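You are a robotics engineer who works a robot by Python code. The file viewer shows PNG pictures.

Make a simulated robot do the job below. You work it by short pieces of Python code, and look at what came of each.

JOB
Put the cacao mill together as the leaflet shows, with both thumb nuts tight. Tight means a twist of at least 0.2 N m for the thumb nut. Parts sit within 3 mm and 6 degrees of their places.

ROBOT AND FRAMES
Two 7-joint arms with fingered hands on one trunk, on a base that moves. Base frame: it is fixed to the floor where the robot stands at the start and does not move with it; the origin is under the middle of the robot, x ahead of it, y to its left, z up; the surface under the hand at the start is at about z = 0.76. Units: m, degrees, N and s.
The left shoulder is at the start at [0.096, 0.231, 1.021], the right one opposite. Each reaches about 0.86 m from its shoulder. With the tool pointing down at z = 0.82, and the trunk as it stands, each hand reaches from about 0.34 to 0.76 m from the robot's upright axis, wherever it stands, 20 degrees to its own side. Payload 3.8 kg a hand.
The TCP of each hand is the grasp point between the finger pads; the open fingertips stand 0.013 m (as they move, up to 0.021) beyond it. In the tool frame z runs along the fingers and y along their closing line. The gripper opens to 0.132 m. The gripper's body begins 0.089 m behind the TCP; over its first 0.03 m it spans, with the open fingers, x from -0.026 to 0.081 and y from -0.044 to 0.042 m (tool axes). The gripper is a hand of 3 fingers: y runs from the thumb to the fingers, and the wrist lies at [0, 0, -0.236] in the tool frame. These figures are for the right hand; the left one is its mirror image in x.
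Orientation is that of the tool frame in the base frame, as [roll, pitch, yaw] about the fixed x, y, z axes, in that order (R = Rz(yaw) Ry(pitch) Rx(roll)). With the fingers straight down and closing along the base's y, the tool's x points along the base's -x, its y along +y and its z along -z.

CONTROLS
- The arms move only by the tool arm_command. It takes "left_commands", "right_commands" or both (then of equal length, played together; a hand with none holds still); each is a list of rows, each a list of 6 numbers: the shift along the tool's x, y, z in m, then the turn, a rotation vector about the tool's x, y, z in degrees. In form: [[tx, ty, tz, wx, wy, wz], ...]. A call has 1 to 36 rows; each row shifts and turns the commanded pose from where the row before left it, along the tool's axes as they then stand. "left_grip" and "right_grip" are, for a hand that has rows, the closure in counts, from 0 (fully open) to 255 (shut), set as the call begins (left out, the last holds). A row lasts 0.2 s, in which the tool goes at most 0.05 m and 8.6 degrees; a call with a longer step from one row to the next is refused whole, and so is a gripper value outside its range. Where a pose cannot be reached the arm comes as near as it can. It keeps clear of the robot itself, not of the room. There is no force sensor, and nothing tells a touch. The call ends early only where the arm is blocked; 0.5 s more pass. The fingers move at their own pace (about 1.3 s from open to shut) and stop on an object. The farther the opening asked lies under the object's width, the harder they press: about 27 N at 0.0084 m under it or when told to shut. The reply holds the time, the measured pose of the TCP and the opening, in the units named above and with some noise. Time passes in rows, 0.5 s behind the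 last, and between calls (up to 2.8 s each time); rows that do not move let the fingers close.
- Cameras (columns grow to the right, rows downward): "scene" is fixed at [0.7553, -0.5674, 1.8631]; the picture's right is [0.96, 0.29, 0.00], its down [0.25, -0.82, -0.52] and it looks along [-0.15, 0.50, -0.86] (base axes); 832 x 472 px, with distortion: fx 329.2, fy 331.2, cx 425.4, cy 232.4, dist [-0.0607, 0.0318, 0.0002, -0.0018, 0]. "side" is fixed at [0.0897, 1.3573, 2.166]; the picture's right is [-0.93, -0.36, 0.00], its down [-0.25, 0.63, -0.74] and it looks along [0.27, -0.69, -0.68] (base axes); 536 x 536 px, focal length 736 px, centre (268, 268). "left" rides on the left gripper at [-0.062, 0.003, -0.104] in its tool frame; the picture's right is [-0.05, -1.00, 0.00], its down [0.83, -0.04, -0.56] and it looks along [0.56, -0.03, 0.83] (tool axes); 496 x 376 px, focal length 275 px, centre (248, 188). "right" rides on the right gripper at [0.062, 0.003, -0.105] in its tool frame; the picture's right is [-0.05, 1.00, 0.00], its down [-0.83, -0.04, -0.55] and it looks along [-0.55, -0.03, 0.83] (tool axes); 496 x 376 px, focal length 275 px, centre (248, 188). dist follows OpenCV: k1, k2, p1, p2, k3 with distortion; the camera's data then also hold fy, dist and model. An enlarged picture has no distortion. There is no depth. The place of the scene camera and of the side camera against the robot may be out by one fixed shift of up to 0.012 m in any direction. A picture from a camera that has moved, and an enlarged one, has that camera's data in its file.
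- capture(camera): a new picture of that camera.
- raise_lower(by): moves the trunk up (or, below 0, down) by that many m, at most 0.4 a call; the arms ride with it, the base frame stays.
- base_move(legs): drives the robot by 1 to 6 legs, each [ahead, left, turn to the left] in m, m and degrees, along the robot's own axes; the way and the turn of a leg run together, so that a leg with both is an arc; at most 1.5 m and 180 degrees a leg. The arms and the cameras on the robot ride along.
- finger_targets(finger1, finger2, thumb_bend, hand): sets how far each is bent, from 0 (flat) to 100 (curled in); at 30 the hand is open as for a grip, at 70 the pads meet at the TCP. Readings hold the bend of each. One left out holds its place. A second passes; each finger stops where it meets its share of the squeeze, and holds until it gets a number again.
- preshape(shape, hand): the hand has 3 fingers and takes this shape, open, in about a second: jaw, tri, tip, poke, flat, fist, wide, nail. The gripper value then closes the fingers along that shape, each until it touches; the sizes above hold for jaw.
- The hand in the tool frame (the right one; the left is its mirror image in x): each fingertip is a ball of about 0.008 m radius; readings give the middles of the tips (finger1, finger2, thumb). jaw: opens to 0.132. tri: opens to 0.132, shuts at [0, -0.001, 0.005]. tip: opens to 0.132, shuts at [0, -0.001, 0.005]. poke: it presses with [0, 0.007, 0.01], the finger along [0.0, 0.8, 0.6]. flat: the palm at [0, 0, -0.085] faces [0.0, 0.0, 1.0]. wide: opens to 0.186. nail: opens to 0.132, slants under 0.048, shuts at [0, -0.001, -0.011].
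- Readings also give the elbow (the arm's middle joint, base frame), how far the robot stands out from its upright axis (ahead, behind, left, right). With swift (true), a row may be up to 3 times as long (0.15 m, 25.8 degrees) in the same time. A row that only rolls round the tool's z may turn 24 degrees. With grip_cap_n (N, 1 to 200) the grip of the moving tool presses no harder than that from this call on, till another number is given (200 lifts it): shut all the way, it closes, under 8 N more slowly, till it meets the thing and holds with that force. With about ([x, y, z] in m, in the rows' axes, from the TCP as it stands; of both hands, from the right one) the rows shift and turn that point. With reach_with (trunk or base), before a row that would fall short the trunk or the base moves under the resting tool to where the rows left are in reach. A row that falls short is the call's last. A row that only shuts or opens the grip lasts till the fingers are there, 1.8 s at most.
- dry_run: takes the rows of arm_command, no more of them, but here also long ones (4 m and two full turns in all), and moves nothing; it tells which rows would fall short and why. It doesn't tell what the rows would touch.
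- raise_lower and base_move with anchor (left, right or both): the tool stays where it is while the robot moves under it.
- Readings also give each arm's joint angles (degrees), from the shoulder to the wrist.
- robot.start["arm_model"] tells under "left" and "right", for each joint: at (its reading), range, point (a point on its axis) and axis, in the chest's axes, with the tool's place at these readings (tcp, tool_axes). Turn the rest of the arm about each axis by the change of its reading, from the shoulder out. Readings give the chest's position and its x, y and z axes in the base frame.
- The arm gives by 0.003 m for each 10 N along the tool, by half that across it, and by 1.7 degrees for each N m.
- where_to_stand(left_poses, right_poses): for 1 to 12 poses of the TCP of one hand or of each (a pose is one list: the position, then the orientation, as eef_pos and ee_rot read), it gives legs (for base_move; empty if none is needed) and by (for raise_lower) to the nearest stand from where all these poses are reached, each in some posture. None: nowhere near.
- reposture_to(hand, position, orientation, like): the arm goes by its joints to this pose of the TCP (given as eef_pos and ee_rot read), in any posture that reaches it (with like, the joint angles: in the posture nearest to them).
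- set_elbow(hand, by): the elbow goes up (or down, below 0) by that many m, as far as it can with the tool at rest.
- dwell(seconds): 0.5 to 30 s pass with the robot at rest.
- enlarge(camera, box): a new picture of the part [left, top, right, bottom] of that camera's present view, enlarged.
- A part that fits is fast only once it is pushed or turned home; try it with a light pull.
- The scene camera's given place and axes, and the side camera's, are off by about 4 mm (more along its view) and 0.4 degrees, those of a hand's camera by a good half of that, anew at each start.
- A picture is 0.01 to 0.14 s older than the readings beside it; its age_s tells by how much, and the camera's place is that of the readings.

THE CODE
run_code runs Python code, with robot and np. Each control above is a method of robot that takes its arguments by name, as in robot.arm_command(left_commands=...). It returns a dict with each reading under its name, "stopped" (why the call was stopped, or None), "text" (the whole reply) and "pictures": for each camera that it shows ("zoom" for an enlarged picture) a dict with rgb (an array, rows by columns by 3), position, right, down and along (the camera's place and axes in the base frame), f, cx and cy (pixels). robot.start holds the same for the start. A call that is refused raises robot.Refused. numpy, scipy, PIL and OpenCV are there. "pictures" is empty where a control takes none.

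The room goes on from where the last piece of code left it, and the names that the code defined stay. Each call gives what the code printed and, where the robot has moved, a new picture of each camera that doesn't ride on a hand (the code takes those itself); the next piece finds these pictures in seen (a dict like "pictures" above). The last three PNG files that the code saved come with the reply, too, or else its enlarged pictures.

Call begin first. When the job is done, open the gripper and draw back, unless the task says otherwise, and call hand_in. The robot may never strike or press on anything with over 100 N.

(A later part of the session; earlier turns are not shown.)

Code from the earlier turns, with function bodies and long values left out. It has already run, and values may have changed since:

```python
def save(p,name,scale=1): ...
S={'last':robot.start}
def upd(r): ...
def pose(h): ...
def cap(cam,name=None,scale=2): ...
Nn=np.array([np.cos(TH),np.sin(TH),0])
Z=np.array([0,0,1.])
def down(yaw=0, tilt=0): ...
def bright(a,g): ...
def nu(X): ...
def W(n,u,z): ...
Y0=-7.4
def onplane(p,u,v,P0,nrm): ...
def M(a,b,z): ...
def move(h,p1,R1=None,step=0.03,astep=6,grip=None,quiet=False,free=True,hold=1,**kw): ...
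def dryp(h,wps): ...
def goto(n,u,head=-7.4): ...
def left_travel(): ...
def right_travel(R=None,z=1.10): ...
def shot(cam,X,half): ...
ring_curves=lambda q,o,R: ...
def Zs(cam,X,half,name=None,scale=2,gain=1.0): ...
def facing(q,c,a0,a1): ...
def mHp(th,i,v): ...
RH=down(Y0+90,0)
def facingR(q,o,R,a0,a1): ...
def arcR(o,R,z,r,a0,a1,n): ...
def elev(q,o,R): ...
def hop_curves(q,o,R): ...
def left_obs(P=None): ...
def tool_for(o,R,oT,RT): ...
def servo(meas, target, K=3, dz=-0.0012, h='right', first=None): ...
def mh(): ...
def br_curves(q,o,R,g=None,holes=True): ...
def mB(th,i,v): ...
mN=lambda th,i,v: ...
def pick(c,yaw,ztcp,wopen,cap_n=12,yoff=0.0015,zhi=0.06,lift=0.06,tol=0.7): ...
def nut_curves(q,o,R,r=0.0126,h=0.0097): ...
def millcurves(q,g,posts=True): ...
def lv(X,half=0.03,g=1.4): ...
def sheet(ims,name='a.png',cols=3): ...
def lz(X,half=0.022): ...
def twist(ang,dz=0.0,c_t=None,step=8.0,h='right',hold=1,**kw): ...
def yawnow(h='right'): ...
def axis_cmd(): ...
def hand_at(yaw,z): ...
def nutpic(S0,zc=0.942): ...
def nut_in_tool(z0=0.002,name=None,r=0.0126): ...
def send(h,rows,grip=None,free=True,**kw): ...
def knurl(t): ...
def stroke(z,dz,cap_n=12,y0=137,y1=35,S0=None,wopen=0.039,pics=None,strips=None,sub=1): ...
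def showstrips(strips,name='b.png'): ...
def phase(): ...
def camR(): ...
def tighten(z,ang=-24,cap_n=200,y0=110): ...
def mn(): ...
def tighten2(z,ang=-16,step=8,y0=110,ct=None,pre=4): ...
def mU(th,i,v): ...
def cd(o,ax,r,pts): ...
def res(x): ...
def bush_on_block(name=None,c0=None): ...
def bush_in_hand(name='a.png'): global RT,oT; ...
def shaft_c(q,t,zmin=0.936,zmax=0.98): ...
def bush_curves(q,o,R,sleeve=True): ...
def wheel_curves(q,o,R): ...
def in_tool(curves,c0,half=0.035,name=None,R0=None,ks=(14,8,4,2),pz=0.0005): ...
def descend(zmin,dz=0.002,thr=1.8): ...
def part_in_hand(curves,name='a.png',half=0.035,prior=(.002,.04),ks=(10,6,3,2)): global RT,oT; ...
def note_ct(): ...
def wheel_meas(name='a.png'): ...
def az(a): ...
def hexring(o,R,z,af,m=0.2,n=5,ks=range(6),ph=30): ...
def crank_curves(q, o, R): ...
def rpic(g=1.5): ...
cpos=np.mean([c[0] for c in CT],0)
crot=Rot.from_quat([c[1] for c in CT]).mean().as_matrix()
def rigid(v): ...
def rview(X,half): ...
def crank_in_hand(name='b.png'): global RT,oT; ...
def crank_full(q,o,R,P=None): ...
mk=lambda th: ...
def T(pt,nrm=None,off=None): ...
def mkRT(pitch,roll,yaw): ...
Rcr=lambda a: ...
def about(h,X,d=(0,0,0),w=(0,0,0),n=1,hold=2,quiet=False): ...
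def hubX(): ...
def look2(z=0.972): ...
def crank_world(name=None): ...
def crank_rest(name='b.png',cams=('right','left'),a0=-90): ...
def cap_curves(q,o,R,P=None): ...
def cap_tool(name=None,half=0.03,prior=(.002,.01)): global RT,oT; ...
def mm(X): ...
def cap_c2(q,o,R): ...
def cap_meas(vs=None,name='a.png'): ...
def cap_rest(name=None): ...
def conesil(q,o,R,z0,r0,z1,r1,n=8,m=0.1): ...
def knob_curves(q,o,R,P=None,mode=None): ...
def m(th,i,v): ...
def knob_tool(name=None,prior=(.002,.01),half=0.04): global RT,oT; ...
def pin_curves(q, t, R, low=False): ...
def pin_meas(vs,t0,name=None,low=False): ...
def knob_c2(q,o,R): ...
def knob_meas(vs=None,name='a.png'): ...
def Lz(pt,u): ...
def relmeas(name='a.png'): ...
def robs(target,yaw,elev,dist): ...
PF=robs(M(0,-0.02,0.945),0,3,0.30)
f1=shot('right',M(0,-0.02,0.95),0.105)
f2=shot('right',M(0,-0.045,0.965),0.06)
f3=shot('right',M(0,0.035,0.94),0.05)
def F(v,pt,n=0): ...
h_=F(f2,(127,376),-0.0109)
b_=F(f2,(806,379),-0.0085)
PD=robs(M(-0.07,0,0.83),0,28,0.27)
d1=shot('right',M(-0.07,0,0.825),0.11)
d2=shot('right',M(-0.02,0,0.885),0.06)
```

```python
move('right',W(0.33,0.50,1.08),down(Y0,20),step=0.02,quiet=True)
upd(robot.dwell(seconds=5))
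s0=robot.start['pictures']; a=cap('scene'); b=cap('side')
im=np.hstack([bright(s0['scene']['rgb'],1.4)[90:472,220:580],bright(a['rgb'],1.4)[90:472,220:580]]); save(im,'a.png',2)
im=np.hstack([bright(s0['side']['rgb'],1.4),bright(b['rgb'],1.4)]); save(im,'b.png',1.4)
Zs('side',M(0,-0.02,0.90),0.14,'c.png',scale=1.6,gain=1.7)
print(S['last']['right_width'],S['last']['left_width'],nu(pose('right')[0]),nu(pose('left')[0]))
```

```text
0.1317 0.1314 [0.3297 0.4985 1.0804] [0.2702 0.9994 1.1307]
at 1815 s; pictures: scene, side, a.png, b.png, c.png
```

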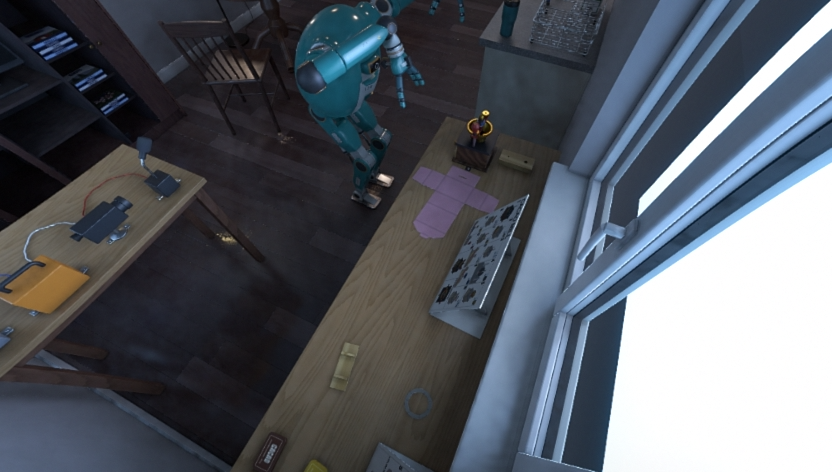

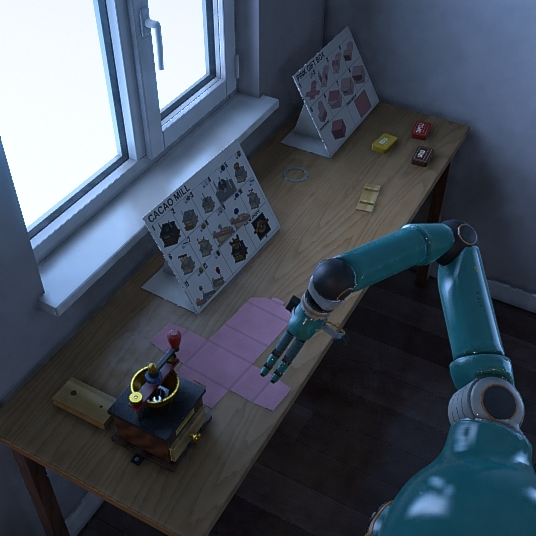

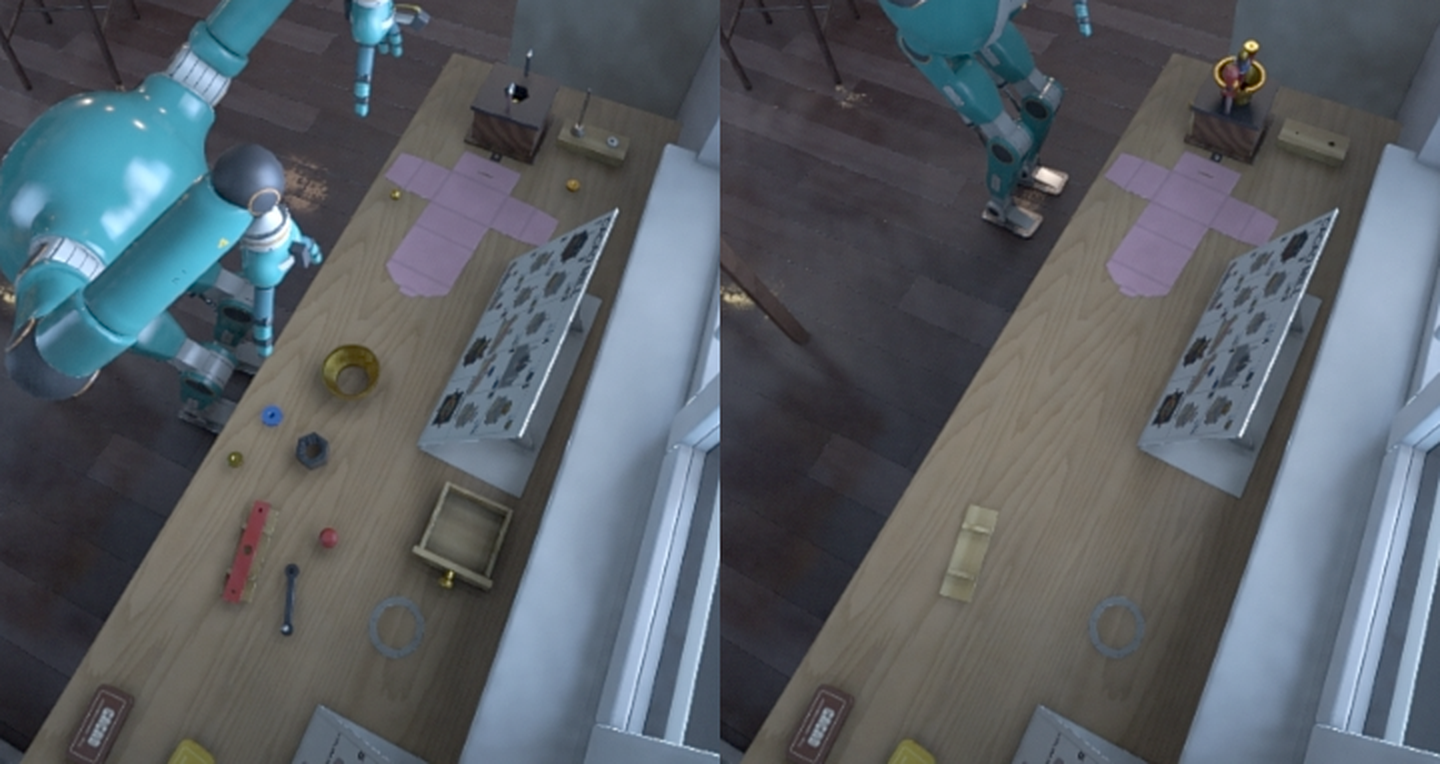

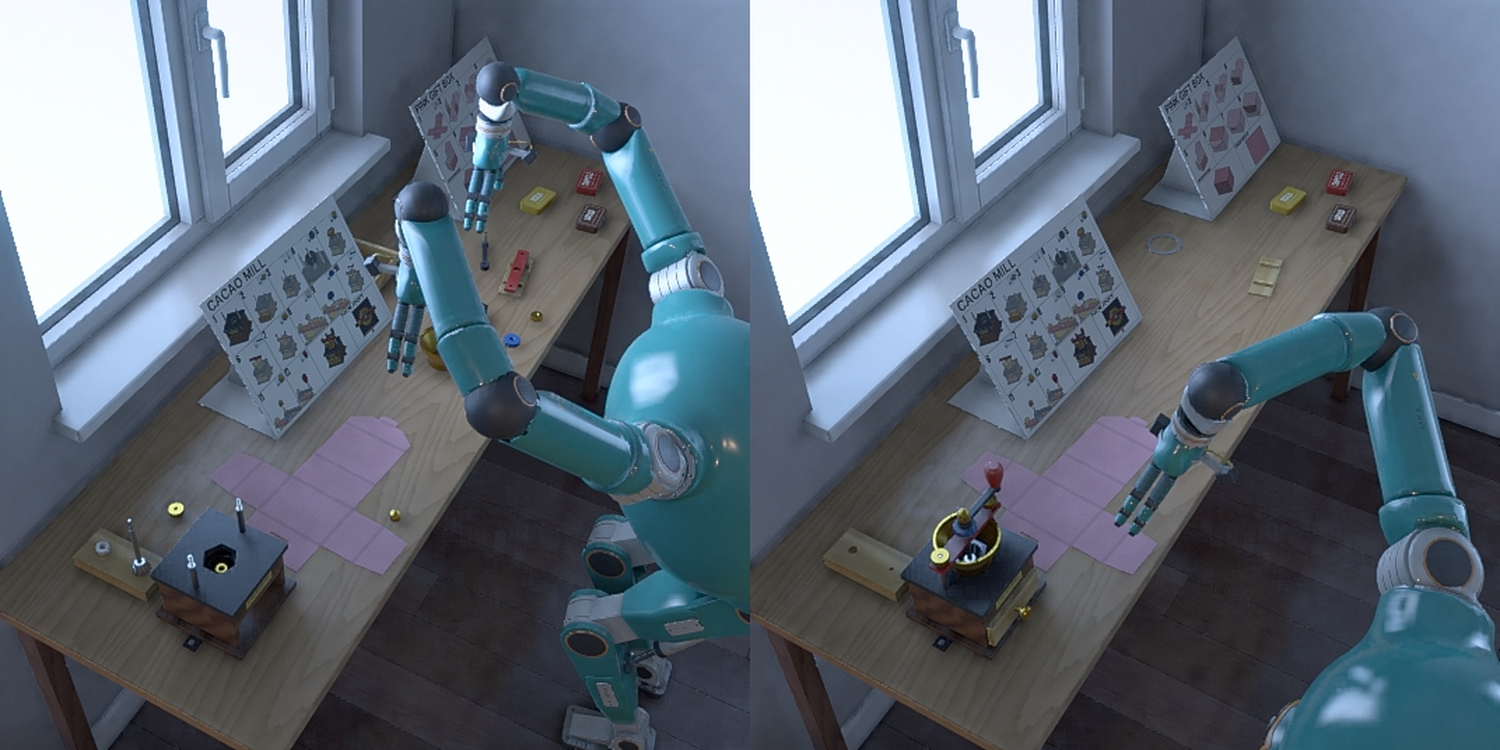

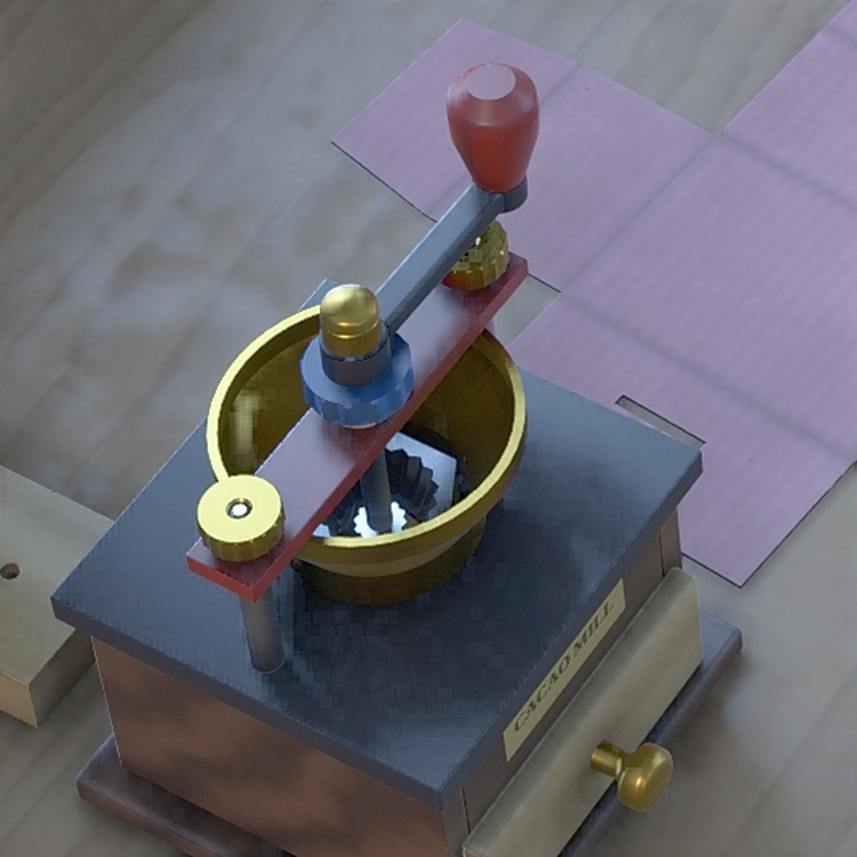

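Request:
hand_in()

```text
Handed in.
```

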